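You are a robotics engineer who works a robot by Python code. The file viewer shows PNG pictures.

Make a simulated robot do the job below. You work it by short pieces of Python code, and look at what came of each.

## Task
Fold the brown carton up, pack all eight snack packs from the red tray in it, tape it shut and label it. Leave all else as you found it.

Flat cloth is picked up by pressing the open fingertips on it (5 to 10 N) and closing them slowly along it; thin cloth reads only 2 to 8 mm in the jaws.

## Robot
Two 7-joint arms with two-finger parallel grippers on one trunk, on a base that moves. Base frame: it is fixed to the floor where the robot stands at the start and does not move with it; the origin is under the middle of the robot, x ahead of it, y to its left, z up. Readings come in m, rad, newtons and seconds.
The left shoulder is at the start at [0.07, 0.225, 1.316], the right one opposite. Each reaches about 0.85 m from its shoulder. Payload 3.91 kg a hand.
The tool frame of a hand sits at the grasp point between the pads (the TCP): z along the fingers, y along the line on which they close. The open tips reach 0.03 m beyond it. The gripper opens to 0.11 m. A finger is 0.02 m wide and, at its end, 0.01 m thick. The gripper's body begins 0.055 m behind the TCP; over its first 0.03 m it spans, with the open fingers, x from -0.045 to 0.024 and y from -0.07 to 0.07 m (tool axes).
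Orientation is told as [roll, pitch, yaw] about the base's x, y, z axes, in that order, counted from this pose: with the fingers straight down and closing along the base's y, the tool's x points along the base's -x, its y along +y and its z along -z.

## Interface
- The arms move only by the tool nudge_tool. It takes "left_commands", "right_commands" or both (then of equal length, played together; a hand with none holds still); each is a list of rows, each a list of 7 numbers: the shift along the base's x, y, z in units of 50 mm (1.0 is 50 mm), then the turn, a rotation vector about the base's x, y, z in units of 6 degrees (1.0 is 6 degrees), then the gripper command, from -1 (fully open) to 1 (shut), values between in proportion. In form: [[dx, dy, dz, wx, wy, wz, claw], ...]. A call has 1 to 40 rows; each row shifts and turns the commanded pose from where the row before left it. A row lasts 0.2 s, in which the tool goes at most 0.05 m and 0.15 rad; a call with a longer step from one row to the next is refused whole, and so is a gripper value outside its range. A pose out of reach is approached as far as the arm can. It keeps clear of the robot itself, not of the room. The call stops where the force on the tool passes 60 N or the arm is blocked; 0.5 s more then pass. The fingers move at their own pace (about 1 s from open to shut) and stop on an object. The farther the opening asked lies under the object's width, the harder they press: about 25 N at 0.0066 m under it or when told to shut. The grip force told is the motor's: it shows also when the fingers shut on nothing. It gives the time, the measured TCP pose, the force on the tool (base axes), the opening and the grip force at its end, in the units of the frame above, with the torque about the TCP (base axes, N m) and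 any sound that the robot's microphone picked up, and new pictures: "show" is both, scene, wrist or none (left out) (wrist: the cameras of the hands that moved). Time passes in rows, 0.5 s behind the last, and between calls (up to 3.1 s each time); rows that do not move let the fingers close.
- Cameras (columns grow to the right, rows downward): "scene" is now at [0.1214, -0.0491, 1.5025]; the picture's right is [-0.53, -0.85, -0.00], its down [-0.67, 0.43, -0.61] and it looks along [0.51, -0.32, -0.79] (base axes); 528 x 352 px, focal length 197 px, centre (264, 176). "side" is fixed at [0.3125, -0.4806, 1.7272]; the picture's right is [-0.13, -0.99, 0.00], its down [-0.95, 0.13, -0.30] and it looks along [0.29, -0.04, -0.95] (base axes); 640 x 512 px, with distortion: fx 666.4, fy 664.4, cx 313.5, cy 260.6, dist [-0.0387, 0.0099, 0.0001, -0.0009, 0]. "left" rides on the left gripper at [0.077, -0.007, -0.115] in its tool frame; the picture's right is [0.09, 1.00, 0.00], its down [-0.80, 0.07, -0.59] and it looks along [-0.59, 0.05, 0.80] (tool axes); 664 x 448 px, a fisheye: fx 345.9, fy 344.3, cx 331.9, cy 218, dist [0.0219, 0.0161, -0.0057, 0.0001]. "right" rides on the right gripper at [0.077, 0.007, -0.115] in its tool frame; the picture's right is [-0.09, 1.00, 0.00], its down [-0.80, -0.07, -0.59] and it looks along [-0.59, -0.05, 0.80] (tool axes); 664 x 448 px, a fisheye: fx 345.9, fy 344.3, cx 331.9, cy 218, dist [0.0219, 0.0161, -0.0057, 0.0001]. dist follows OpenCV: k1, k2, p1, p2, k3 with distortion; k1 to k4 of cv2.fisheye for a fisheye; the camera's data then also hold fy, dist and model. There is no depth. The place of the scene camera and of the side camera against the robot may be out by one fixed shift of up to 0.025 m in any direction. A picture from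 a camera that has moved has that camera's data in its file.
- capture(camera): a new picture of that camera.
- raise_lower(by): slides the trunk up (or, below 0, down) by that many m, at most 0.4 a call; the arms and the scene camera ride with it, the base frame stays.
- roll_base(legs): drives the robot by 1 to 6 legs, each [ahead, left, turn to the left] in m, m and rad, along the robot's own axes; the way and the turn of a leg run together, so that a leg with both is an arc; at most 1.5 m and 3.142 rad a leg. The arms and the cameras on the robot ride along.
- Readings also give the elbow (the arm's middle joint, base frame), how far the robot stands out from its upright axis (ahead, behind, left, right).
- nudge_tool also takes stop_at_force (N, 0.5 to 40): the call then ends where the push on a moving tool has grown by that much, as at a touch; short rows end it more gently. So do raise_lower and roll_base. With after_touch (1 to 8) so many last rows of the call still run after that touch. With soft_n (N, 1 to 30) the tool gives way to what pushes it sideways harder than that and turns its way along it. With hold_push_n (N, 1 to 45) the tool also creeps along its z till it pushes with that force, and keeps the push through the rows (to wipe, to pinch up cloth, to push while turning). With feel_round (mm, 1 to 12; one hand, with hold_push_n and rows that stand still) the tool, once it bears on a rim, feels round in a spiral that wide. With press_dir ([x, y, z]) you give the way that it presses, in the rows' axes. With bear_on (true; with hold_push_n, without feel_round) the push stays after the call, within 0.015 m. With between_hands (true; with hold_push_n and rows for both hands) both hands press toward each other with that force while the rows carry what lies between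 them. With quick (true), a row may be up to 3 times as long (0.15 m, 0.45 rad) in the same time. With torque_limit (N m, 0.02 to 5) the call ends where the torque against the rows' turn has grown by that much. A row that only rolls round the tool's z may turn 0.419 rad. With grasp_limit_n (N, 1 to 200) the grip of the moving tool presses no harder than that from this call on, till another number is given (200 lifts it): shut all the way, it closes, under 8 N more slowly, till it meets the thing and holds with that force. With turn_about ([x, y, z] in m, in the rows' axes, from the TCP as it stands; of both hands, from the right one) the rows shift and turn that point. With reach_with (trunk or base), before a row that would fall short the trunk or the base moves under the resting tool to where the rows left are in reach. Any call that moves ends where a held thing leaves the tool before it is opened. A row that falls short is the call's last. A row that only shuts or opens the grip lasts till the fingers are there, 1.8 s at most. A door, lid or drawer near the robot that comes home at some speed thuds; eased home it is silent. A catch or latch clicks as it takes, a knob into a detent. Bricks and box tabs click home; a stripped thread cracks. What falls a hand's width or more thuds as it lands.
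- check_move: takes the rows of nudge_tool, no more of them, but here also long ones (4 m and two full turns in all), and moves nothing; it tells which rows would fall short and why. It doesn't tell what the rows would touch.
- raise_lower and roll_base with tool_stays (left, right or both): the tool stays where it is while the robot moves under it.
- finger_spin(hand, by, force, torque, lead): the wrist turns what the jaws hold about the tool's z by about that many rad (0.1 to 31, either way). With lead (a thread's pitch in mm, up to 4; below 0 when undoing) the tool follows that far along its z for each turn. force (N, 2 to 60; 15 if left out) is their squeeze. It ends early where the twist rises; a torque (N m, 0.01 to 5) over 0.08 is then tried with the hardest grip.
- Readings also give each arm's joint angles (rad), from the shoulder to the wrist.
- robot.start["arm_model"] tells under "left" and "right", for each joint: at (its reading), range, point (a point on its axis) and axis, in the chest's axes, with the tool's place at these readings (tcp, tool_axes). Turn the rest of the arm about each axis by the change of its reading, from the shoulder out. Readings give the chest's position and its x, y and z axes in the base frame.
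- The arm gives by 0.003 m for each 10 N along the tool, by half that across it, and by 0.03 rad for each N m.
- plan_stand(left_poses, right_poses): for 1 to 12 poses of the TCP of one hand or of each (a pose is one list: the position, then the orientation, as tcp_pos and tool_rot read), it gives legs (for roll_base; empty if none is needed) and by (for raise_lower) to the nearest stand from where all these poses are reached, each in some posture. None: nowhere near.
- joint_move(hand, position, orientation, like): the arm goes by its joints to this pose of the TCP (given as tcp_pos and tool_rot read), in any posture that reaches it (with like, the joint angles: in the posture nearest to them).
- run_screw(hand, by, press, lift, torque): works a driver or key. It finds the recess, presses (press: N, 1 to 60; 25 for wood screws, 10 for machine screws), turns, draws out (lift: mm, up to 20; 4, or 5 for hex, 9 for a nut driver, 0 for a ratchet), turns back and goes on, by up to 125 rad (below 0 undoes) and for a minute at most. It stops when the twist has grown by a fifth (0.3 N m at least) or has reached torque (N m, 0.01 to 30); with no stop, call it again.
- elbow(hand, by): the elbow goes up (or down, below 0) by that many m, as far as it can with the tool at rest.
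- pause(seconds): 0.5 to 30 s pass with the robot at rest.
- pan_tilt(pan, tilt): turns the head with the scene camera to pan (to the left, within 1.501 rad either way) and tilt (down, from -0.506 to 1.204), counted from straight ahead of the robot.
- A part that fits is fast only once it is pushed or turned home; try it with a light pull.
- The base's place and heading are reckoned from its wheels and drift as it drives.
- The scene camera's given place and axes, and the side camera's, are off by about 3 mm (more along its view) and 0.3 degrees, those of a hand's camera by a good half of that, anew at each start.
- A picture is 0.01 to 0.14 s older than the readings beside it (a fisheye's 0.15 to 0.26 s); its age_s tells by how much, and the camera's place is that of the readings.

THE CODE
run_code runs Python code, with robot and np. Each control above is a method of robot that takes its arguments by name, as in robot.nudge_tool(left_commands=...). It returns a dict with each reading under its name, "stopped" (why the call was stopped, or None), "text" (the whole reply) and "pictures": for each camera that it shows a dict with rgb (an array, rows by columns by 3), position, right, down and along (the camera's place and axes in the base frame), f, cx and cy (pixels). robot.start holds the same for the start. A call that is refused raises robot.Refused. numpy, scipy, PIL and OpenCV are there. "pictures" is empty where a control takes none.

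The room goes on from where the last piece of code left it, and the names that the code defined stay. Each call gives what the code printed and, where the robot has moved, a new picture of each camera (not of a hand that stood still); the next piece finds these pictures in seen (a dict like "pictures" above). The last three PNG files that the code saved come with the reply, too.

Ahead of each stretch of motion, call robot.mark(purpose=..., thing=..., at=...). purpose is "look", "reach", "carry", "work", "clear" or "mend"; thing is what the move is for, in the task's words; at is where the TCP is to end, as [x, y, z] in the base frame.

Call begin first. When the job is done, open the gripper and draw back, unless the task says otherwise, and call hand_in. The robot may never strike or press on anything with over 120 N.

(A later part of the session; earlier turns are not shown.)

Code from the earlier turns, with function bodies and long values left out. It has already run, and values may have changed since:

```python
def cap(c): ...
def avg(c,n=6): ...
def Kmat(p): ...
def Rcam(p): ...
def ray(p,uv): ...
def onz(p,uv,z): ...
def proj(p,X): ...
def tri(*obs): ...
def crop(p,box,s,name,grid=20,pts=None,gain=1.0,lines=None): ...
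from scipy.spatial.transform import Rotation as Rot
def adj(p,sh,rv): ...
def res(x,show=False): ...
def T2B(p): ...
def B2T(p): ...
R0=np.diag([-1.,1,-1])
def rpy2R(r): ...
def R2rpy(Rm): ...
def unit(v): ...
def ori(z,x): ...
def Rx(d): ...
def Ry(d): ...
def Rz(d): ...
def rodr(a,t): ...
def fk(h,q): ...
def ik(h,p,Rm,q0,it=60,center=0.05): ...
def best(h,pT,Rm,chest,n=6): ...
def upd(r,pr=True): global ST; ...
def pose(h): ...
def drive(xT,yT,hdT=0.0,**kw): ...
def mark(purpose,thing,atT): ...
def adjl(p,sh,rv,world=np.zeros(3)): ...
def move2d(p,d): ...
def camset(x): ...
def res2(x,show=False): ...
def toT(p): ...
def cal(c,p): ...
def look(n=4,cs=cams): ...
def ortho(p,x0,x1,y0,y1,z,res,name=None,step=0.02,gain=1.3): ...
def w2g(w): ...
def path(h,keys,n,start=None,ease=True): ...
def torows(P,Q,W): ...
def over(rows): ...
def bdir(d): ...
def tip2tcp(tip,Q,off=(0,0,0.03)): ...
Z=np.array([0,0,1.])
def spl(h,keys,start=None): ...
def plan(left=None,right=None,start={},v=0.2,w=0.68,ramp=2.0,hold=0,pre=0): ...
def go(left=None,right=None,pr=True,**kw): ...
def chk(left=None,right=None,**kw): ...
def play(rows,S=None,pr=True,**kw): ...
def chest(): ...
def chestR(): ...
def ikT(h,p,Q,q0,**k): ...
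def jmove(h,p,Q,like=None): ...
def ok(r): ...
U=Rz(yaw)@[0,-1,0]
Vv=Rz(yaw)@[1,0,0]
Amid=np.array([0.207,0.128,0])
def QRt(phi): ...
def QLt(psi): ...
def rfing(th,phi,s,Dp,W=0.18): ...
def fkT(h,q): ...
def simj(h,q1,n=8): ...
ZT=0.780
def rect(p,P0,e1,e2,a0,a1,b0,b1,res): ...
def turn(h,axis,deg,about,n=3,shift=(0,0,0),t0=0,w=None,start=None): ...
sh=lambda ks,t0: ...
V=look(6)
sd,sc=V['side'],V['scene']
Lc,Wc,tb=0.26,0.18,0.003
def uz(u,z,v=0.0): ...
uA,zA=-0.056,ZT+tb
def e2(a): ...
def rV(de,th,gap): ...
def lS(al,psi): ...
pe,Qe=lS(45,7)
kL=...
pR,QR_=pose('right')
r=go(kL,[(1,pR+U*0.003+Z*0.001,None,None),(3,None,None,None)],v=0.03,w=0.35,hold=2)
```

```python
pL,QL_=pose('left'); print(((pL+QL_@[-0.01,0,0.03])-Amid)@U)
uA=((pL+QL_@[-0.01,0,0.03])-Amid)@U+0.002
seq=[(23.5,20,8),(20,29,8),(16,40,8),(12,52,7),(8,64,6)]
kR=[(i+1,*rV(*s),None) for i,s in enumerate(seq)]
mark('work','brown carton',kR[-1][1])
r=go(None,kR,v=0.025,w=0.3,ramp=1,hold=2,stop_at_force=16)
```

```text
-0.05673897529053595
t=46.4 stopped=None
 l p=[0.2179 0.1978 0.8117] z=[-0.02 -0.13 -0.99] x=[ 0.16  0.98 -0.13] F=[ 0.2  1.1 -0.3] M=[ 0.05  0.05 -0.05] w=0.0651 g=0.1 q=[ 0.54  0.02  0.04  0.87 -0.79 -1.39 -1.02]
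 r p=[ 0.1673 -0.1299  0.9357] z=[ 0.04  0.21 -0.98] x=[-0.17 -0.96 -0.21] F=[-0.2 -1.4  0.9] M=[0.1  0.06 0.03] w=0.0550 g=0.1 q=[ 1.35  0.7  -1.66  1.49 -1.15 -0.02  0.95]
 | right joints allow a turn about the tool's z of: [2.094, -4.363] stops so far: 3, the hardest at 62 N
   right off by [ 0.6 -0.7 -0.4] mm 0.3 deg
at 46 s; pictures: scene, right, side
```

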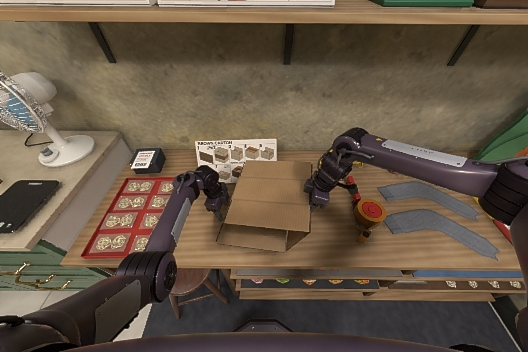

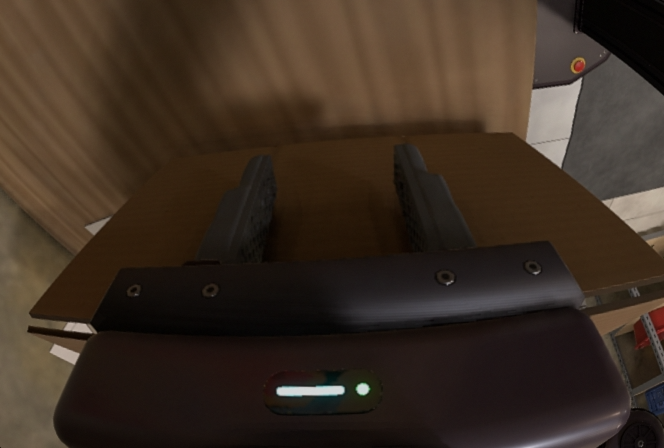

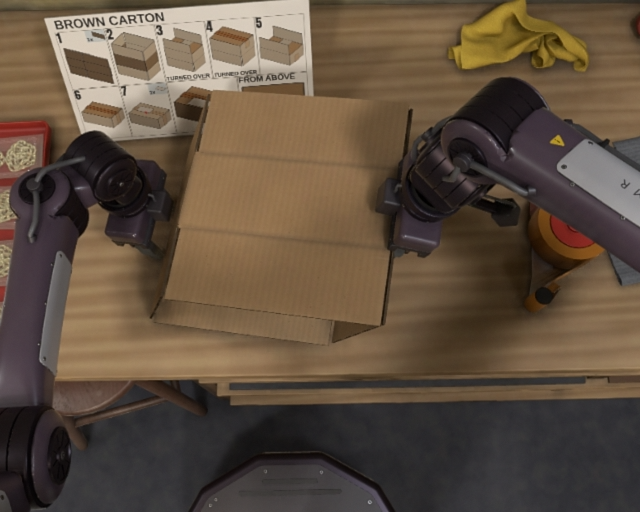

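```python
seq=[(5,74,4,18),(3,83,3,27),(1.5,92,1,34),(1,102,1,41)]
kR=[(i+1,*rV(*s[:3]),None) for i,s in enumerate(seq)]
kL=[(i+1,*lS(s[0]+s[1],s[3]),None) for i,s in enumerate(seq)]
r=chk(kL,kR,v=0.025,w=0.3,ramp=1)
mark('work','brown carton',kR[-1][1])
if ok(r): r=go(kL,kR,v=0.025,w=0.3,ramp=1,hold=3,stop_at_force=12)
```

```text
16 rows: every row is in reach
t=51.2 stopped=None
 l p=[0.2217 0.2134 0.81  ] z=[-0.12 -0.64 -0.76] x=[ 0.13  0.75 -0.65] F=[-1.3  1.1  1. ] M=[ 0.03 -0.02  0.02] w=0.0651 g=0.1 q=[ 0.83  0.1   0.7   0.23 -0.65 -1.4  -1.61]
 r p=[ 0.1775 -0.0582  0.9224] z=[-0.04 -0.24 -0.97] x=[-0.17 -0.95  0.25] F=[ 0.3 -1.3  0.1] M=[ 0.02 -0.02 -0.06] w=0.0550 g=0.3 q=[ 1.53  0.04 -2.07  1.05 -1.35  0.12  1.22]
 | left joints allow a turn about the tool's z of: [1.396, -5.76] right joints allow a turn about the tool's z of: [1.745, -4.538] stops so far: 3, the hardest at 62 N
   left off by [-0.2 -0.9 -0.2] mm 0.6 deg
   right off by [-1.4 -0.  -0.8] mm 0.4 deg
at 51 s; pictures: scene, right, left, side
```

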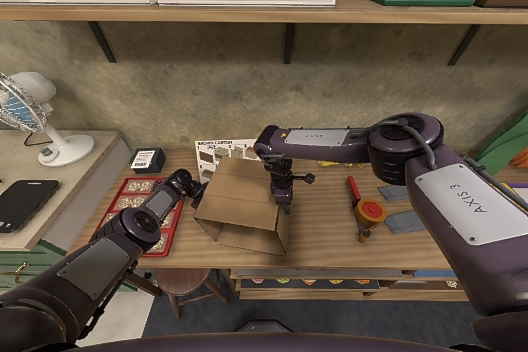

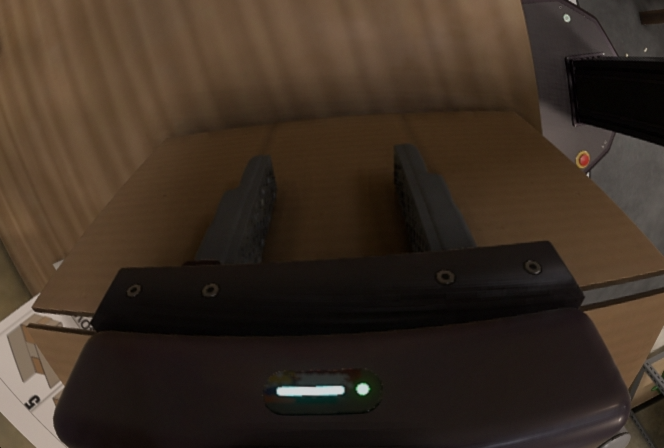

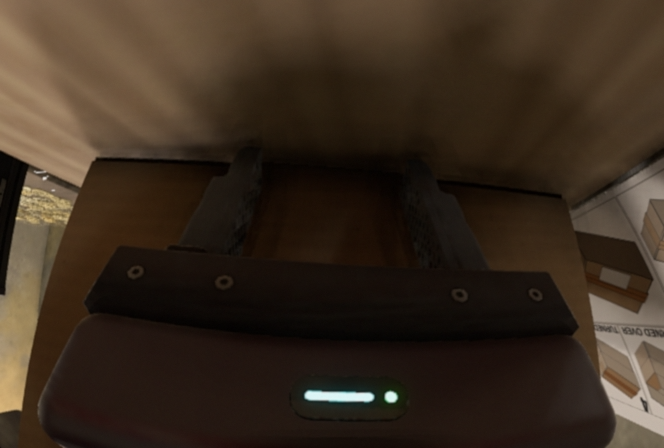

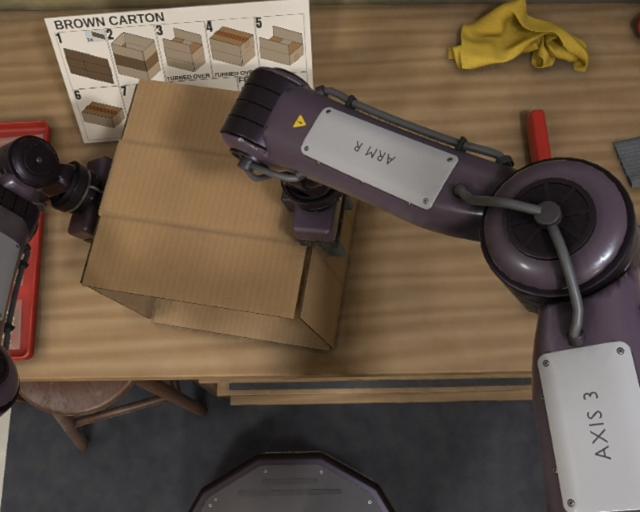

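```python
pR,QR_=pose('right')
mark('clear','brown carton',pR+U*0.09+Z*0.03)
r=go(None,[(1,pR+U*0.035+Z*0.012,QRt(-5),None),(2,pR+U*0.09+Z*0.03-Vv*0.01,QRt(5),None)],v=0.08)
V=look(6)
crop(V['scene'],(180,145,320,265),9,'a.png',grid=10,gain=1.2)
crop(V['side'],(70,60,400,370),4,'b.png',grid=10,gain=1.2)
```

```text
t=53.7 stopped=None
 l p=[0.2215 0.2135 0.8098] z=[-0.12 -0.64 -0.76] x=[ 0.13  0.75 -0.65] F=[-0.9 -0.9  1.6] M=[-0.05 -0.03  0.01] w=0.0651 g=0.0 q=[ 0.83  0.1   0.71  0.22 -0.64 -1.4  -1.62]
 r p=[ 0.1527 -0.1463  0.9509] z=[ 0.02  0.08 -1.  ] x=[-0.17 -0.98 -0.08] F=[-0.2 -0.7  0.3] M=[-0.02  0.04 -0.02] w=0.0550 g=0.1 q=[ 1.63  0.65 -2.    1.6  -1.1   0.07  1.13]
 | right joints allow a turn about the tool's z of: [1.92, -4.363] stops so far: 3, the hardest at 62 N
   right off by [ 0.4 -1.2 -1.5] mm 0.4 deg
at 54 s; pictures: scene, right, side, a.png, b.png
```

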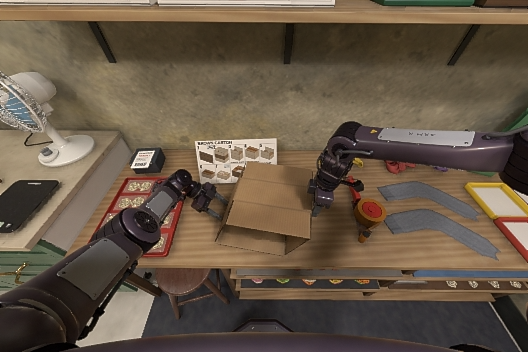

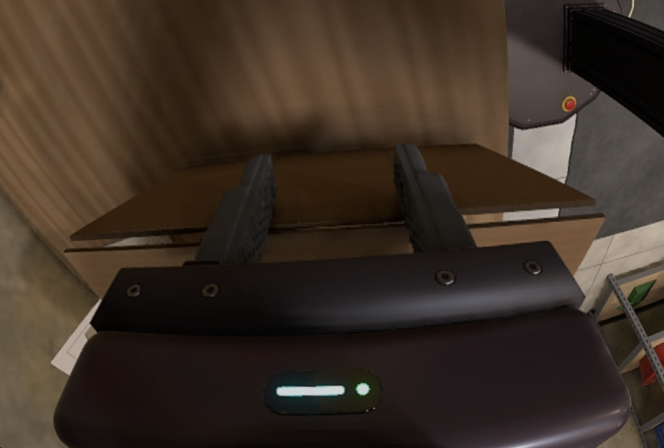

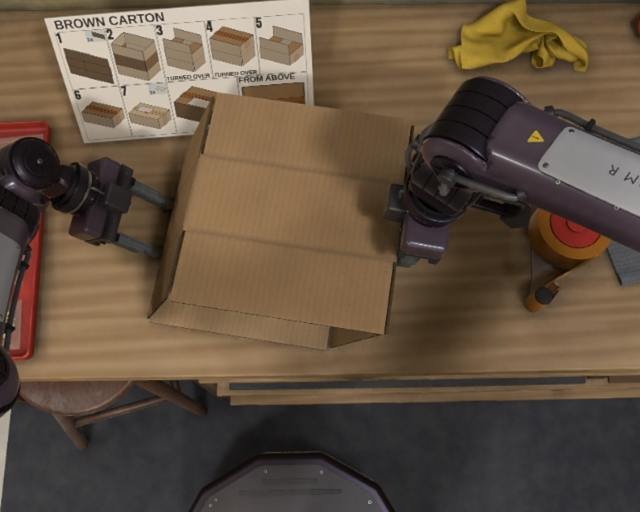

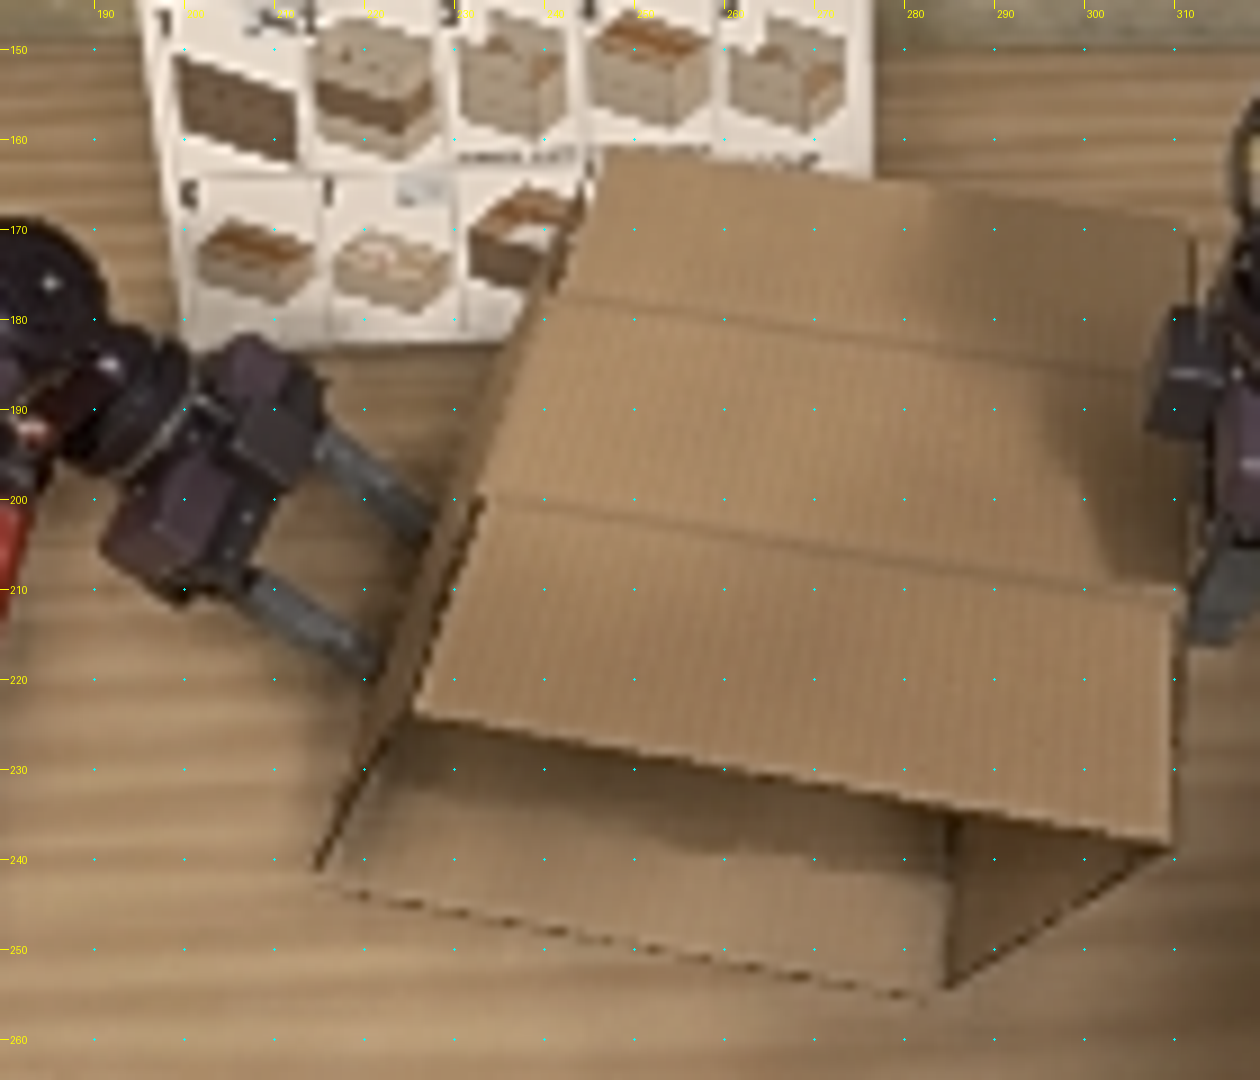

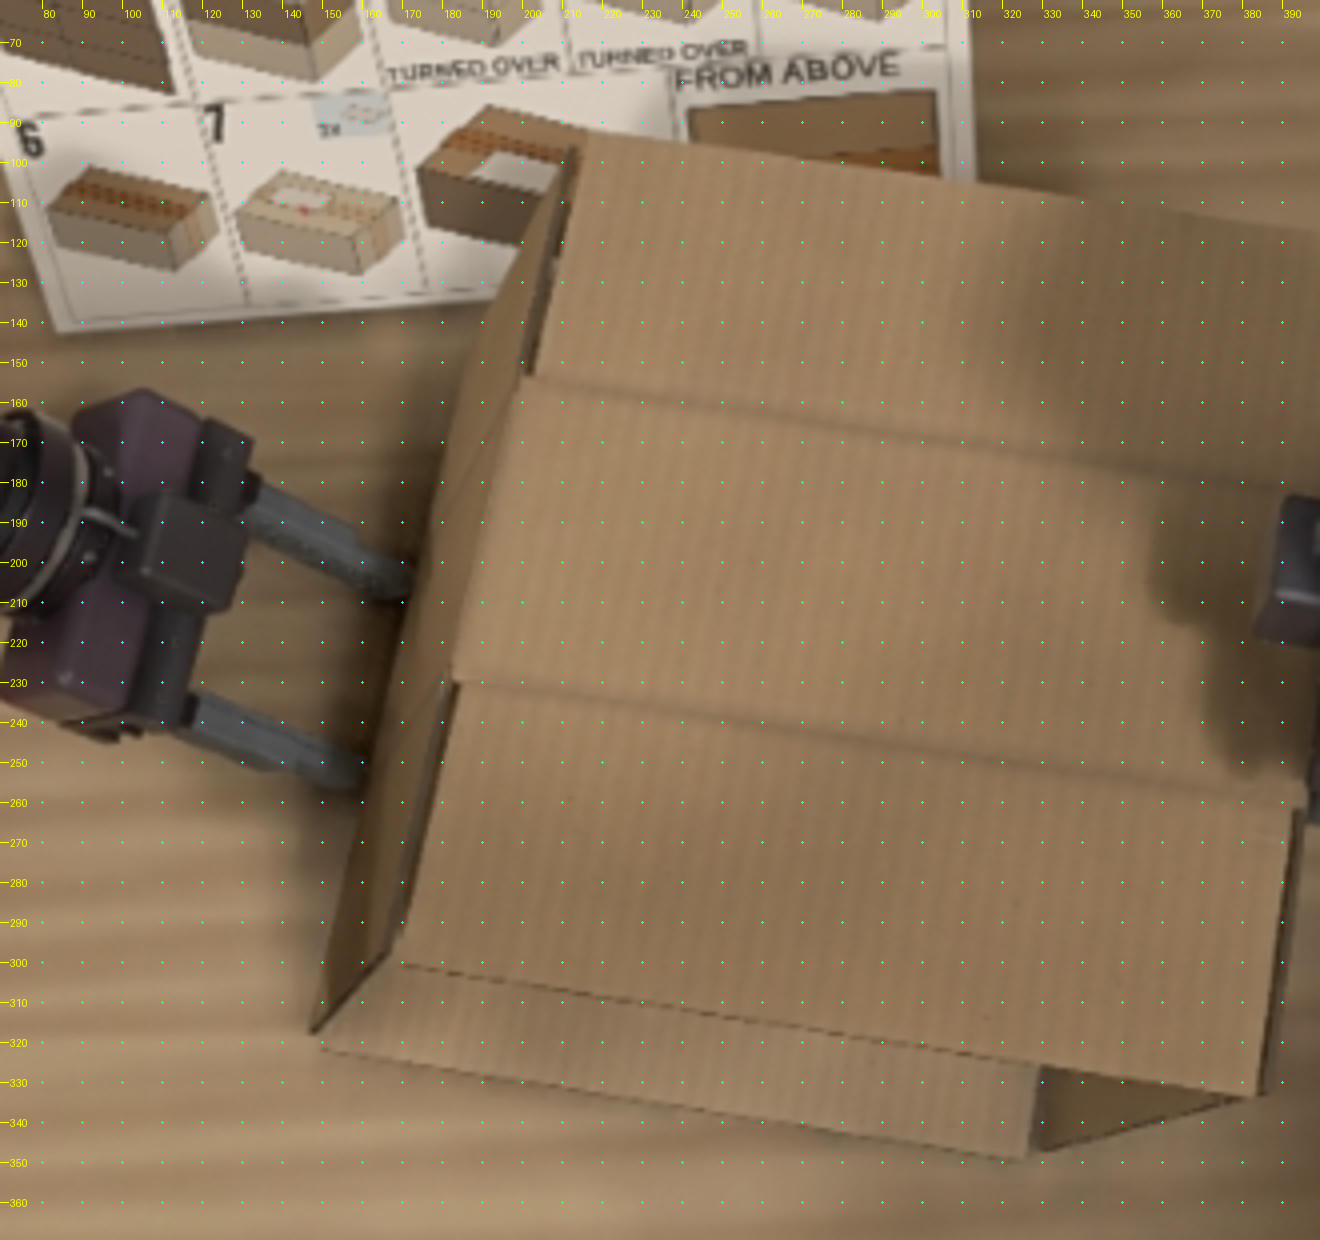

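```python
sd,sc=V['side'],V['scene']
for n,a,b in [('A',(147.5,317.5),(214.7,241)),('Bmaj',(169,300),(225.5,223.5)),('Cmaj',(383.5,333.5),(309.5,238.7)),('Dmin',(330,347),(285,254.3)),('Dmaj',(325.5,349.5),(283,256)),('Broot',(183,230),(233.3,199.7)),('Croot',(394,261.5),(311,211))]:
    X,e=tri((sd,a),(sc,b)); print(n,X,e,'u %.4f v %.4f'%((X-Amid)@U,(X-Amid)@Vv))
print(tri((sd,(383.5,333.5)),(V['right'],(605,216))),tri((sd,(330,347)),(V['right'],(477,144))))
def tube_grips(c,Rb,th,s=0.115,gam=0,depth=0.02,camup=False):
    # c: centre of the tube; Rb columns: long-side direction, axis (away from held end), normal of the long side
    a=np.radians(th); ex,ev,en=Rb.T; e=ex*np.cos(a)+en*np.sin(a); g=np.radians(gam); out={}
    for h,sg in (('left',-1),('right',1)):
        p=c+sg*(ex*Lc/2+(ex*np.sin(a)-en*np.cos(a))*tb/2)+e*(s-Wc/2)-ev*(0.135-depth)
        out[h]=(p,ori(ev*np.cos(g)+e*np.sin(g),e if camup else -e))
    return out
Rb0=np.c_[U,Vv,Z]
c0=uz(-0.055+0.13+0.09*np.cos(np.radians(63)),0.783+0.09*np.sin(np.radians(63)),0.002)
def standpath(gam,camup,cf=np.array([0.15,0.03,0.935])):
    out=[]
    for f,th,yw in [(0,63,0),(0.25,72,0),(0.5,82,0),(0.75,92,0),(1,100,0),(1,128,-19),(1,90,0)]:
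        Rb=Rz(yw+f*9.8)@rodr(U,-np.radians(90*f))@Rb0
        c=c0*(1-f)+cf*f+Z*0.06*np.sin(np.pi*f)
        out.append(tube_grips(c,Rb,th,gam=gam,camup=camup))
    return out
print(rodr(U,-np.pi/2)@Vv)
for cz in (1.317,1.44):
  for gam,camup in ((0,False),(10,False),(10,True)):
    for h in ('left','right'):
        P_=standpath(gam,camup); ch=np.array([-0.353,0.022,cz])
        q,e,mg,el=best(h,*P_[0][h],ch,4); s=''
        for g in P_:
            q,e,mg,pts=ik(h,g[h][0]-ch,g[h][1],q); s+=' %.3f/%.2f'%(e,mg)
        print(cz,gam,camup,h,s,q.round(2))
```

```text
A [0.0845 0.2073 0.7913] [[0.4, -0.0], [-0.2, -0.0]] u -0.0573 v -0.1342
Bmaj [0.0699 0.1418 0.9556] [[0.5, -0.0], [-0.2, -0.0]] u 0.0097 v -0.1374
Cmaj [ 0.0274 -0.1094  0.9489] [[0.6, 0.3], [-0.3, -0.1]] u 0.2645 v -0.1366
Dmin [ 0.0383 -0.0512  0.7919] [[0.8, 0.3], [-0.3, -0.1]] u 0.2053 v -0.1357
Dmaj [ 0.0372 -0.0451  0.7781] [[0.8, 0.3], [-0.3, -0.1]] u 0.1995 v -0.1379
Broot [0.1563 0.1279 0.958 ] [[1.0, 0.1], [-0.4, -0.1]] u 0.0087 v -0.0499
Croot [ 0.1101 -0.1233  0.9669] [[0.3, 0.1], [-0.1, -0.1]] u 0.2641 v -0.0527
(array([ 0.0255, -0.1082,  0.9579]), [[0.5, 0.4], [-1.1, 1.1]]) (array([ 0.0384, -0.0512,  0.7867]), [[0.7, 0.8], [-1.1, 1.2]])
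[ 0. -0. -1.]
1.317 0 False left  0.000/0.72 0.000/0.32 0.000/0.19 0.000/0.08 0.062/0.00 0.040/0.00 0.061/0.00 [ 0.4  -0.   -0.26  1.73  0.2  -2.01  0.07]
1.317 0 False right  0.000/0.53 0.000/0.31 0.002/0.00 0.140/0.00 0.059/0.00 0.075/0.00 0.060/0.00 [ 0.43 -0.01 -0.3   1.7   0.25 -2.01  0.07]
1.317 10 False left  0.000/0.75 0.000/0.38 0.000/0.16 0.000/0.27 0.011/0.00 0.000/0.01 0.007/0.00 [ 0.36 -0.04 -0.21  1.83 -0.   -2.01  0.21]
1.317 10 False right  0.000/0.41 0.000/0.40 0.000/0.19 0.083/0.00 0.200/0.00 0.019/0.00 0.006/0.00 [ 0.37 -0.05 -0.24  1.82 -0.   -2.01  0.24]
1.317 10 True left  0.000/0.27 0.000/0.31 0.000/0.17 0.000/0.08 0.043/0.00 0.037/0.00 0.021/0.00 [ 0.44  0.15 -0.45  1.8   0.59 -2.01  3.  ]
1.317 10 True right  0.000/0.34 0.000/0.11 0.000/0.13 0.000/0.22 0.005/0.00 0.023/0.00 0.006/0.00 [ 0.37 -0.05 -0.24  1.82 -0.   -2.01 -2.9 ]
1.44 0 False left  0.000/0.58 0.000/0.70 0.000/0.42 0.000/0.44 0.000/0.14 0.000/0.19 0.000/0.14 [ 0.33 -0.   -0.29  1.53  0.32 -1.86 -0.03]
1.44 0 False right  0.000/0.31 0.000/0.55 0.000/0.43 0.000/0.42 0.000/0.15 0.000/0.11 0.000/0.15 [ 0.34 -0.01 -0.33  1.52  0.35 -1.86 -0.02]
1.44 10 False left  0.000/0.49 0.000/0.78 0.000/0.44 0.000/0.50 0.000/0.29 0.000/0.32 0.000/0.30 [ 0.23  0.03 -0.31  1.66  0.28 -1.71  0.03]
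1.44 10 False right  0.000/0.12 0.000/0.53 0.000/0.46 0.000/0.50 0.000/0.30 0.000/0.27 0.000/0.29 [ 0.26  0.03 -0.39  1.64  0.45 -1.71 -0.06]
1.44 10 True left  0.000/0.33 0.000/0.24 0.000/0.22 0.000/0.28 0.000/0.21 0.000/0.20 0.000/0.23 [ 0.37  0.1  -0.55  1.55  1.11 -1.77  2.57]
1.44 10 True right  0.000/0.16 0.185/0.00 0.337/0.00 0.375/0.00 0.285/0.00 0.350/0.00 0.221/0.00 [ 1.19 -0.4   2.57  0.03 -1.47  1.81 -0.89]
at 54 s; pictures: none, as the robot has not moved
```

```python
def boxpts(x0,x1,y0,y1,z0,z1,n=(3,3,3)):
    return np.array([[x,y,z] for x in np.linspace(x0,x1,n[0]) for y in np.linspace(y0,y1,n[1]) for z in np.linspace(z0,z1,n[2])])
def handpts(w,fingers=True):
    P=[boxpts(-0.024,0.024,-0.07,0.07,-0.115,-0.055,(3,7,3)),boxpts(-0.047,-0.024,-0.022,0.022,-0.10,-0.055),boxpts(0.055,0.098,-0.025,0.025,-0.14,-0.10)]
    P.append(np.array([[0.047*np.cos(a),0.047*np.sin(a),z] for a in np.linspace(0,6.28,12,endpoint=False) for z in (-0.13,-0.16,-0.19,-0.22)]))
    if fingers:
        for s in (-1,1): P+= [boxpts(-0.01,0.01,s*w/2,s*(w/2+0.01),-0.01,0.03,(2,2,3)),boxpts(-0.01,0.01,s*w/2,s*(w/2+0.018),-0.055,-0.01,(2,2,3))]
    return np.vstack(P)
def d_table(X):
    dz=X[:,2]-ZT; dx=-X[:,0]; return np.where(dx>0,np.hypot(dx,np.maximum(dz,0)),dz)
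def d_box(X,c,Rb,hs):
    q=np.abs((X-c)@Rb)-hs; return np.linalg.norm(np.maximum(q,0),axis=1)+np.minimum(q.max(1),0)
def clear(S,fs,fingers=True):
    for h,(P,Q,W) in S.items():
        for nm,f in fs.items():
            d=[f(p+handpts(w,fingers)@q.T).min() for p,q,w in zip(P,Q,W)]; print(h,nm,'min %.3f at row %d of %d'%(min(d),int(np.argmin(d)),len(d)-1),'last %.3f'%d[-1])
def tube_d(c,Rb,th):
    a=np.radians(th); ex,ev,en=Rb.T; e=ex*np.cos(a)+en*np.sin(a); n=ex*np.sin(a)-en*np.cos(a)
    pan=[(c+s*ex*Lc/2,np.c_[e,ev,n],[Wc/2,0.138,0.003]) for s in(-1,1)]+[(c+s*e*Wc/2,Rb,[Lc/2,0.141,0.003]) for s in(-1,1)]
    return lambda X:np.min([d_box(X,*p) for p in pan],0)
th=69; c0=uz(-0.055+0.13+0.09*np.cos(np.radians(th)),0.783+0.09*np.sin(np.radians(th)),0.002)
G=tube_grips(c0,Rb0,th,s=0.125,gam=5,depth=0.02)
pg,Qg=G['left']; pre=pg-Qg[:,2]*0.07
pL,QL_=pose('left')
def slerp(Q1,Q2,f): return Rot.from_rotvec(Rot.from_matrix(Q2@Q1.T).as_rotvec()*f).as_matrix()@Q1
kL=[(0.6,uz(-0.105,0.855,-0.04),slerp(QL_,Qg,0.15),0.06),(1.5,uz(-0.10,0.91,-0.15),slerp(QL_,Qg,0.6),0.05),(2.2,uz(-0.05,0.905,-0.2),slerp(QL_,Qg,0.9),0.045),(2.8,pre,Qg,0.04)]
rows,S=plan(kL); clear(S,{'table':d_table,'tube':tube_d(c0,Rb0,th)})
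r=chk(kL+[(3.5,pg,Qg,0.04)])
```

```text
left table min 0.000 at row 0 of 14 last 0.056
left tube min 0.005 at row 0 of 14 last 0.022
16 rows: left hand would fall short: row 4, 5, 6, 7, 8, 9, 10, 11, 12, 13, 14 (row 4: the arm would meet the robot's body; short by 0.01 m and 0.052 rad; another posture of the arm reaches the last pose; with reach_with the robot looks for a place from which the rows are in reach)
at 54 s; pictures: scene, side
```

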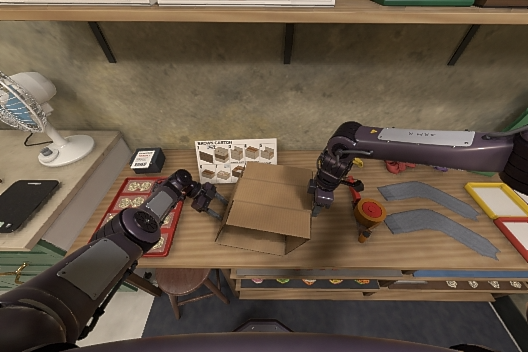

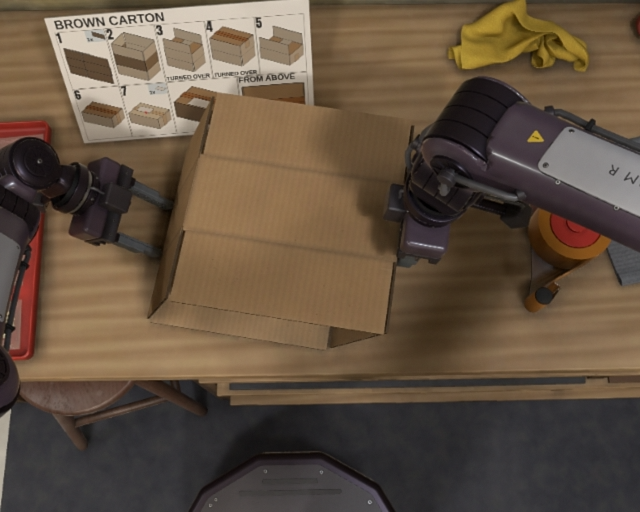

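```python
def chk(left=None,right=None,quiet=False,**kw):
    rows,S=plan(left,right,**kw); n=len(next(iter(rows.values())))
    if n>40:
        k=int(np.ceil(n/40)); idx=list(range(0,n,k))+[n]
        rows={h:torows(*[a[idx] for a in S[h]]) for h in S}
    r=robot.check_move(**{h+'_commands':v for h,v in rows.items()})
    if not quiet: print(n,'rows:',r['text'][:330])
    return r
cands=[]
for du,zz,Qm in [(-0.17,0.92,Ry(-45)@R0),(-0.22,0.92,Ry(-45)@R0),(-0.17,0.92,Rz(20)@Ry(-50)@R0),(-0.22,0.95,Rz(20)@Ry(-70)@R0),(-0.17,0.96,Rz(-10)@Ry(-80)@R0),(-0.25,0.92,Rz(-10)@Ry(-70)@R0)]:
    k=[(0.6,uz((du-0.075)/2-0.01,0.86,-0.01),slerp(QL_,Qm,0.45),0.06),(1.3,uz(du,zz,-0.07),Qm,0.05),(2.2,uz(du*0.55,0.915,-0.19),slerp(Qm,Qg,0.7),0.045),(2.9,pre,Qg,0.04)]
    cands.append(k); chk(k+[(3.6,pg,Qg,0.04)])
```

```text
24 rows: every row is in reach
24 rows: every row is in reach
27 rows: every row is in reach
26 rows: every row is in reach
22 rows: every row is in reach
23 rows: every row is in reach
at 54 s; pictures: scene, side
```

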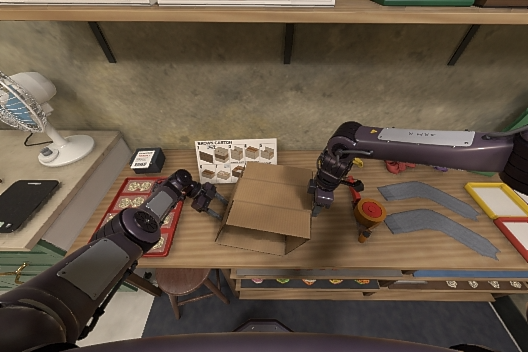

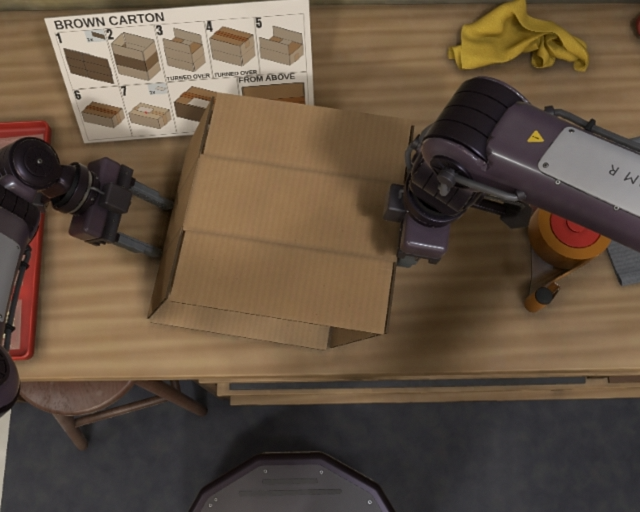

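```python
k=cands[4]
rows,S=plan(k); clear(S,{'table':d_table,'tube':tube_d(c0,Rb0,th),'tray':lambda X:d_box(X,np.array([0.21,0.52,0.79]),np.eye(3),[0.19,0.165,0.015])})
print(np.round([tube_d(c0,Rb0,th)(p+handpts(w)@q.T).min() for p,q,w in zip(*S['left'])],3))
k=cands[0]
rows,S=plan(k); clear(S,{'table':d_table,'tube':tube_d(c0,Rb0,th),'tray':lambda X:d_box(X,np.array([0.21,0.52,0.79]),np.eye(3),[0.19,0.165,0.015])})
print(np.round([tube_d(c0,Rb0,th)(p+handpts(w)@q.T).min() for p,q,w in zip(*S['left'])],3))
dmin=min(tube_d(c0,Rb0,th)(p+handpts(w)@q.T).min() for p,q,w in list(zip(*S['left']))[2:])
mark('reach','brown carton',pg)
if dmin>0.01: r=go(k)
```

```text
left table min 0.000 at row 0 of 20 last 0.056
left tube min 0.005 at row 0 of 20 last 0.022
left tray min 0.016 at row 2 of 20 last 0.127
[0.005 0.008 0.013 0.019 0.026 0.035 0.044 0.055 0.067 0.078 0.089 0.097 0.098 0.099 0.089 0.083 0.084 0.062 0.033 0.019 0.022]
left table min 0.000 at row 0 of 22 last 0.056
left tube min 0.005 at row 0 of 22 last 0.022
left tray min 0.017 at row 0 of 22 last 0.127
[0.005 0.008 0.013 0.019 0.026 0.034 0.043 0.052 0.062 0.071 0.081 0.089 0.09  0.09  0.085 0.073 0.074 0.077 0.065 0.054 0.033 0.019 0.022]
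t=60.0 stopped=None
 l p=[0.0314 0.1725 0.8953] z=[ 0.98 -0.2   0.08] x=[ 0.15  0.33 -0.93] F=[ 0.2 -0.6  0.1] M=[ 0.    0.   -0.03] w=0.0397 g=0.1 q=[-0.67 -0.08  0.01  1.72 -0.33  0.57 -0.58]
 r p=[ 0.1527 -0.1465  0.951 ] z=[ 0.02  0.08 -1.  ] x=[-0.17 -0.98 -0.08] F=[-0.  -0.9 -0.1] M=[0.02 0.   0.02] w=0.0550 g=0.1 q=[ 1.63  0.64 -2.    1.59 -1.1   0.07  1.13]
 | left joints allow a turn about the tool's z of: [3.142, -0.175] stops so far: 3, the hardest at 62 N
   left off by [ 2.1 -0.2  0.8] mm 0.2 deg
at 60 s; pictures: scene, left, side
```

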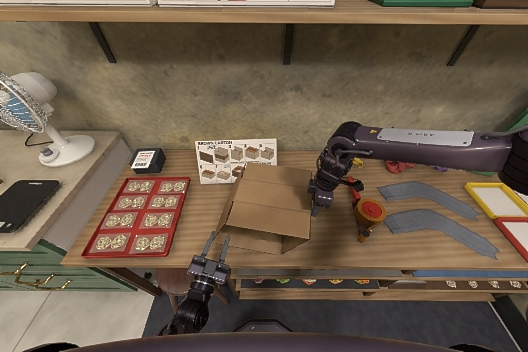

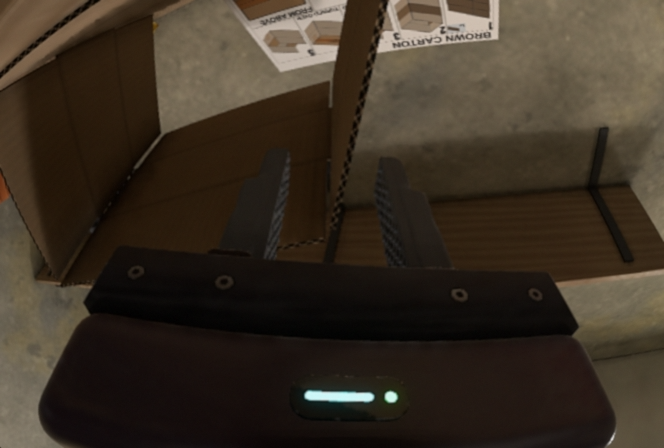

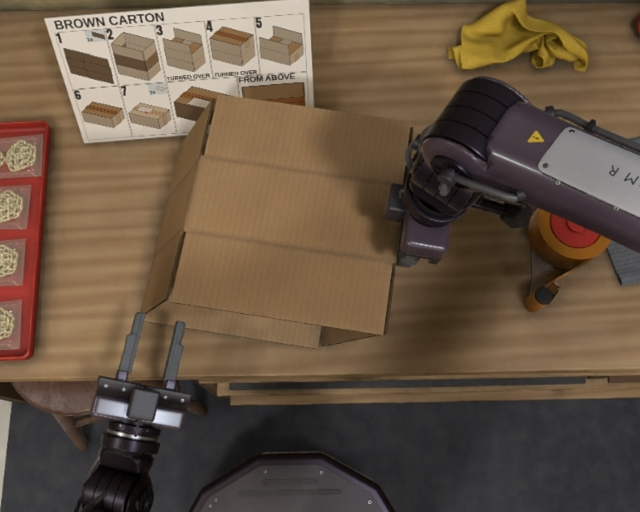

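```python
V=look(6)
crop(V['left'],(230,0,450,270),4.5,'a.png',grid=10,gain=1.6)
crop(V['side'],(120,270,410,370),5,'b.png',grid=10,gain=1.3)
```

```text
at 60 s; pictures: a.png, b.png
```

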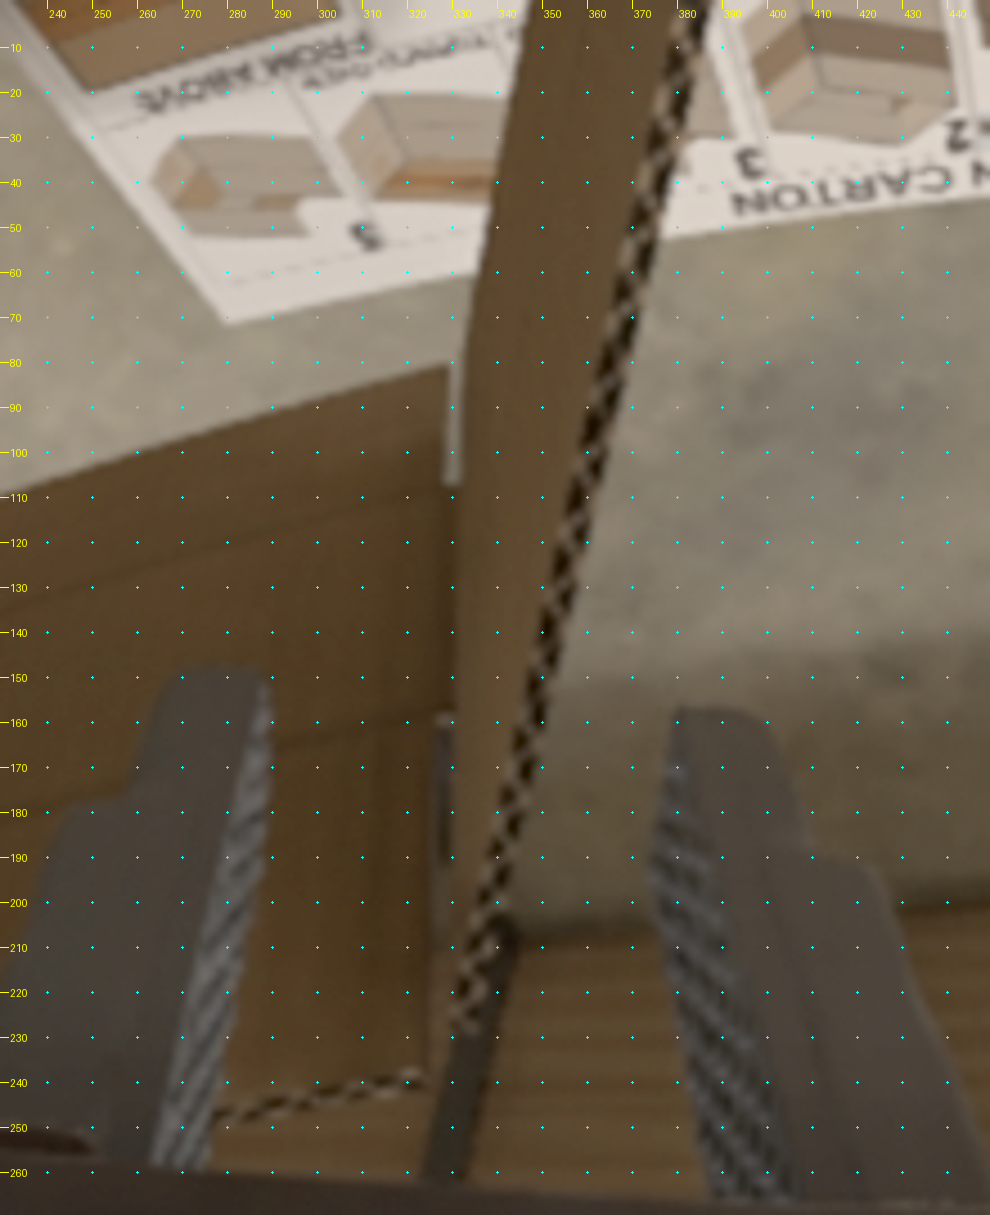

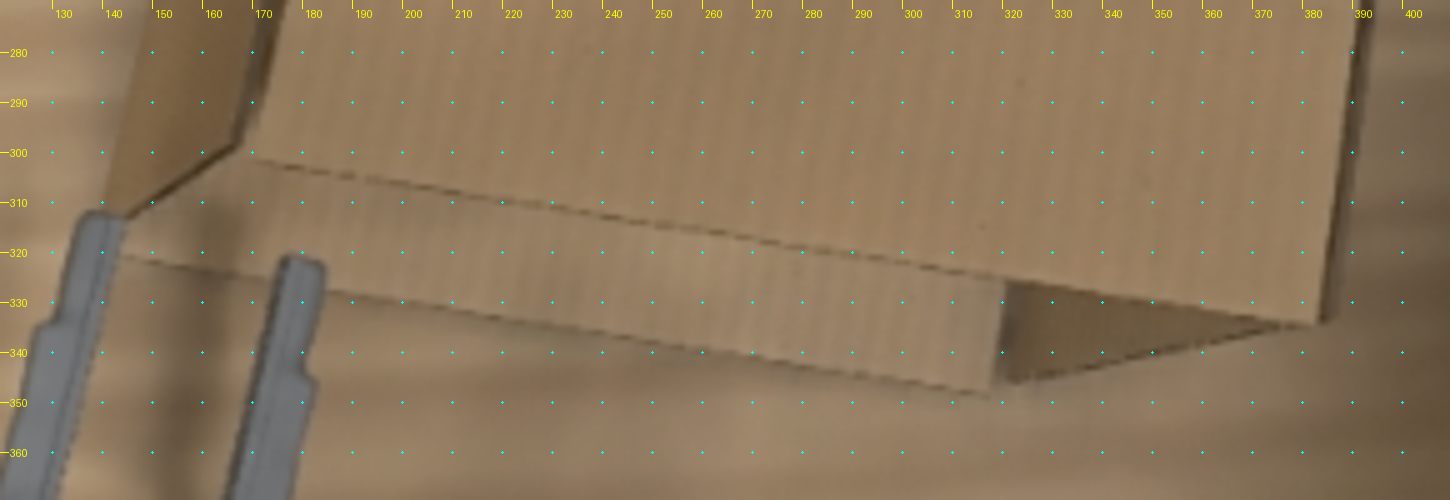

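```python
def onplane(p,uv,P0,n):
    d=np.atleast_2d(ray(p,uv)); o=np.array(p['position']); t=((np.array(P0)-o)@n)/(d@n); X=o+d*t[:,None]; return X[0] if len(X)==1 else X
def uvz(X): X=np.atleast_2d(X); return np.c_[(X-Amid)@U,(X-Amid)@Vv,X[:,2]]
L=V['left']; sd=V['side']
Xt,e=tri((L,(331.5,228.5)),(sd,(167,298))); print(uvz(Xt),e)
E=uvz(onplane(L,[(383.5,0),(372,50),(360.5,100),(350,150),(338.5,200),(331.5,228.5)],Xt,Vv)); print(E)
sl,ic=np.polyfit(E[:,2],E[:,0],1); thm=np.degrees(np.arctan2(1,sl)); print('theta',thm,'uA',ic+sl*0.783)
print(uvz(onz(sd,[(317.5,349),(200,329.5)],0.783)),uvz(onz(sd,[(170,301),(383.5,334.5)],0.783+0.18*np.sin(np.radians(thm))+0.003)))
th=thm; uAh=ic+sl*0.783+0.0015
c0=uz(uAh+0.13+0.09*np.cos(np.radians(th)),0.783+0.09*np.sin(np.radians(th)),uvz(Xt)[0,1]+0.135)
G=tube_grips(c0,Rb0,th,s=0.125,gam=5,depth=0.02); pg,Qg=G['left']; print(pg,pg-Qg[:,2]*0.07-pose('left')[0])
r=chk([(1,pg-Qg[:,2]*0.04,Qg,0.03),(2,pg,Qg,0.02)])
```

```text
[[ 0.0042 -0.1341  0.9491]] [[-0.6, 0.0], [-0.3, -0.1]]
[[-0.0515 -0.1341  0.8314]
 [-0.0417 -0.1341  0.8519]
 [-0.0312 -0.1341  0.8741]
 [-0.0199 -0.1341  0.8993]
 [-0.0059 -0.1341  0.9291]
 [ 0.0038 -0.1341  0.9492]]
theta 64.93722372164873 uA -0.07404784243273094
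[[ 0.1871 -0.1395  0.783 ]
 [ 0.0177 -0.1381  0.783 ]] [[ 0.0089 -0.1372  0.9491]
 [ 0.2639 -0.1375  0.9491]]
[0.0981 0.1681 0.8969] [-0.0015  0.01   -0.004 ]
3 rows: every row is in reach
at 60 s; pictures: scene, side
```

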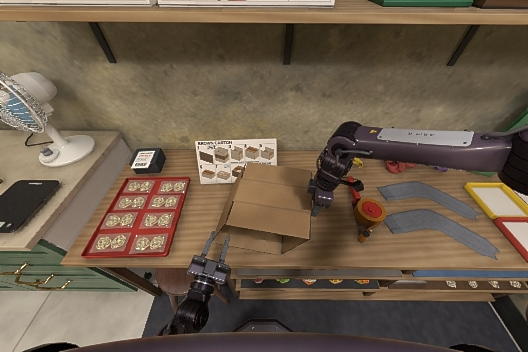

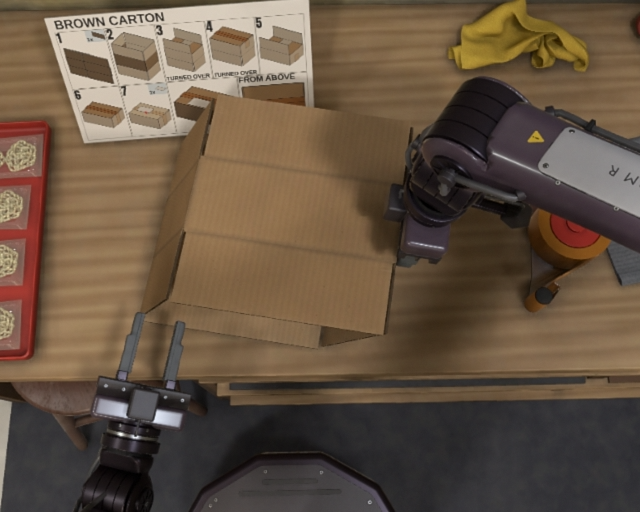

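```python
mark('reach','brown carton',pg)
r=go([(1,pg-Qg[:,2]*0.045,Qg,0.034),(2,pg,Qg,0.02)],v=0.08)
r=go([(1,None,None,0.0)],hold=2,ramp=1)
pgR,QgR=G['right']; preR=pgR-QgR[:,2]*0.07
pR,QR_=pose('right'); print(uvz(pR),uvz(preR))
candR=[]
for du,zz,Qm in [(0.35,0.96,Rz(30)@Ry(-40)@R0),(0.38,0.95,Rz(10)@Ry(-50)@R0),(0.36,0.95,Rz(40)@Ry(-60)@R0)]:
    k=[(0.5,uz(0.325,0.958,-0.03),slerp(QR_,Qm,0.35),0.05),(1.3,uz(du,zz,-0.11),Qm,0.045),(2.2,uz(0.30,0.915,-0.195),slerp(Qm,QgR,0.75),0.04),(2.9,preR,QgR,0.04)]
    candR.append(k); chk(None,k+[(3.6,pgR,QgR,0.04)])
    rows,S=plan(None,k); clear(S,{'table':d_table,'tube':tube_d(c0,Rb0,th),'gun':lambda X:d_box(X,np.array([0.235,-0.39,0.81]),np.eye(3),[0.15,0.065,0.03])})
    print(np.round([tube_d(c0,Rb0,th)(p+handpts(w)@q.T).min() for p,q,w in zip(*S['right'])],3))
```

```text
t=62.1 stopped=None
 l p=[0.0962 0.1692 0.8968] z=[ 0.97 -0.21  0.08] x=[ 0.16  0.4  -0.9 ] F=[-0.6  0.8 -0.3] M=[-0.03  0.02 -0.02] w=0.0250 g=0.0 q=[-0.48 -0.07 -0.    1.63 -0.28  0.48 -0.62]
 r p=[ 0.1527 -0.1466  0.951 ] z=[ 0.02  0.08 -1.  ] x=[-0.17 -0.98 -0.08] F=[-0.4  0.2  0.1] M=[0.   0.   0.01] w=0.0550 g=0.0 q=[ 1.63  0.64 -2.    1.59 -1.1   0.07  1.13]
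 | left joints allow a turn about the tool's z of: [3.142, -0.349] stops so far: 3, the hardest at 62 N
   left off by [-1.9  1.1 -0.1] mm 0.4 deg
t=63.1 stopped=None
 l p=[0.0963 0.1691 0.8971] z=[ 0.97 -0.21  0.08] x=[ 0.16  0.4  -0.9 ] F=[-0.2  0.4  0. ] M=[ 0.07  0.02 -0.01] w=0.0030 g=25.7 q=[-0.48 -0.07 -0.    1.63 -0.28  0.48 -0.62]
 r p=[ 0.1528 -0.1463  0.9511] z=[ 0.02  0.08 -1.  ] x=[-0.17 -0.98 -0.08] F=[-0.4 -0.2  0.1] M=[ 0.02  0.02 -0.05] w=0.0550 g=0.0 q=[ 1.63  0.64 -2.    1.59 -1.1   0.07  1.13]
 | left joints allow a turn about the tool's z of: [3.142, -0.349] stops so far: 3, the hardest at 62 N
   left off by [ 0.1 -0.1  0.3] mm 0.1 deg
[[ 0.2795 -0.0067  0.9511]] [[ 0.2392 -0.1839  0.8901]]
21 rows: every row is in reach
right table min 0.089 at row 19 of 19 last 0.089
right tube min 0.003 at row 0 of 19 last 0.022
right gun min 0.139 at row 8 of 19 last 0.230
[0.003 0.011 0.026 0.034 0.035 0.036 0.038 0.039 0.041 0.041 0.039 0.035 0.031 0.028 0.028 0.029 0.032 0.031 0.025 0.022]
21 rows: every row is in reach
right table min 0.089 at row 20 of 20 last 0.089
right tube min 0.003 at row 0 of 20 last 0.022
right gun min 0.111 at row 11 of 20 last 0.230
[0.003 0.007 0.015 0.023 0.03  0.035 0.04  0.046 0.052 0.059 0.065 0.071 0.074 0.069 0.059 0.046 0.035 0.03  0.03  0.026 0.022]
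21 rows: every row is in reach
right table min 0.089 at row 19 of 19 last 0.089
right tube min 0.003 at row 0 of 19 last 0.022
right gun min 0.129 at row 9 of 19 last 0.230
[0.003 0.01  0.023 0.03  0.034 0.037 0.04  0.043 0.046 0.048 0.049 0.045 0.039 0.034 0.032 0.031 0.033 0.033 0.026 0.022]
at 63 s; pictures: scene, left, side
```

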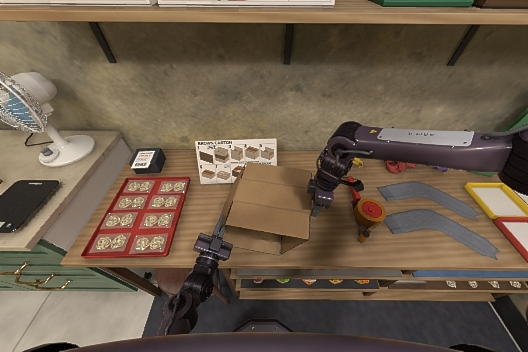

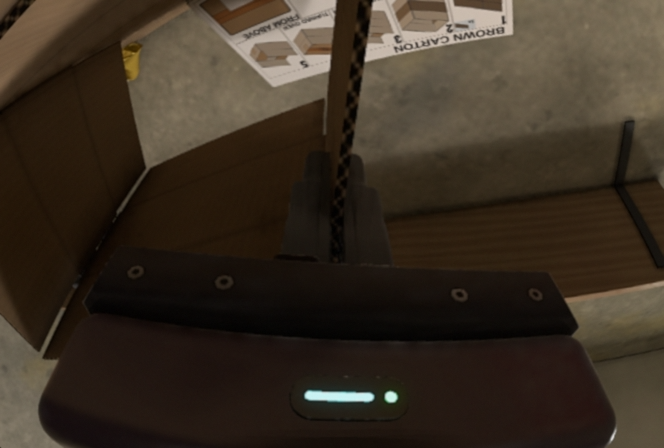

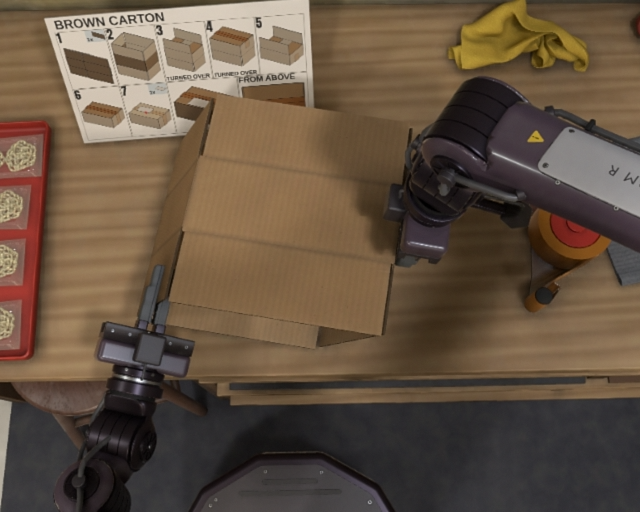

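```python
mark('reach','brown carton',pgR)
r=go(None,candR[0])
V=look(6)
crop(V['right'],(230,0,450,270),4.5,'a.png',grid=10,gain=1.6)
crop(V['side'],(120,270,410,370),5,'b.png',grid=10,gain=1.3)
```

```text
t=67.6 stopped=None
 l p=[0.0962 0.1693 0.8966] z=[ 0.97 -0.21  0.08] x=[ 0.16  0.41 -0.9 ] F=[0.3 0.3 1.1] M=[0.07 0.02 0.  ] w=0.0030 g=25.0 q=[-0.48 -0.08  0.02  1.62 -0.31  0.48 -0.64]
 r p=[-0.0151 -0.0762  0.8925] z=[ 0.98 -0.2   0.08] x=[ 0.16  0.4  -0.9 ] F=[-0.8  0.  -0.2] M=[ 0.02 -0.01  0.03] w=0.0394 g=0.1 q=[-0.3   0.21 -1.08  1.45  1.42  0.34  0.84]
 | right joints allow a turn about the tool's z of: [2.443, -3.84] stops so far: 3, the hardest at 62 N
   right off by [-0.2  0.2  2.4] mm 0.4 deg
at 68 s; pictures: scene, right, side, a.png, b.png
```

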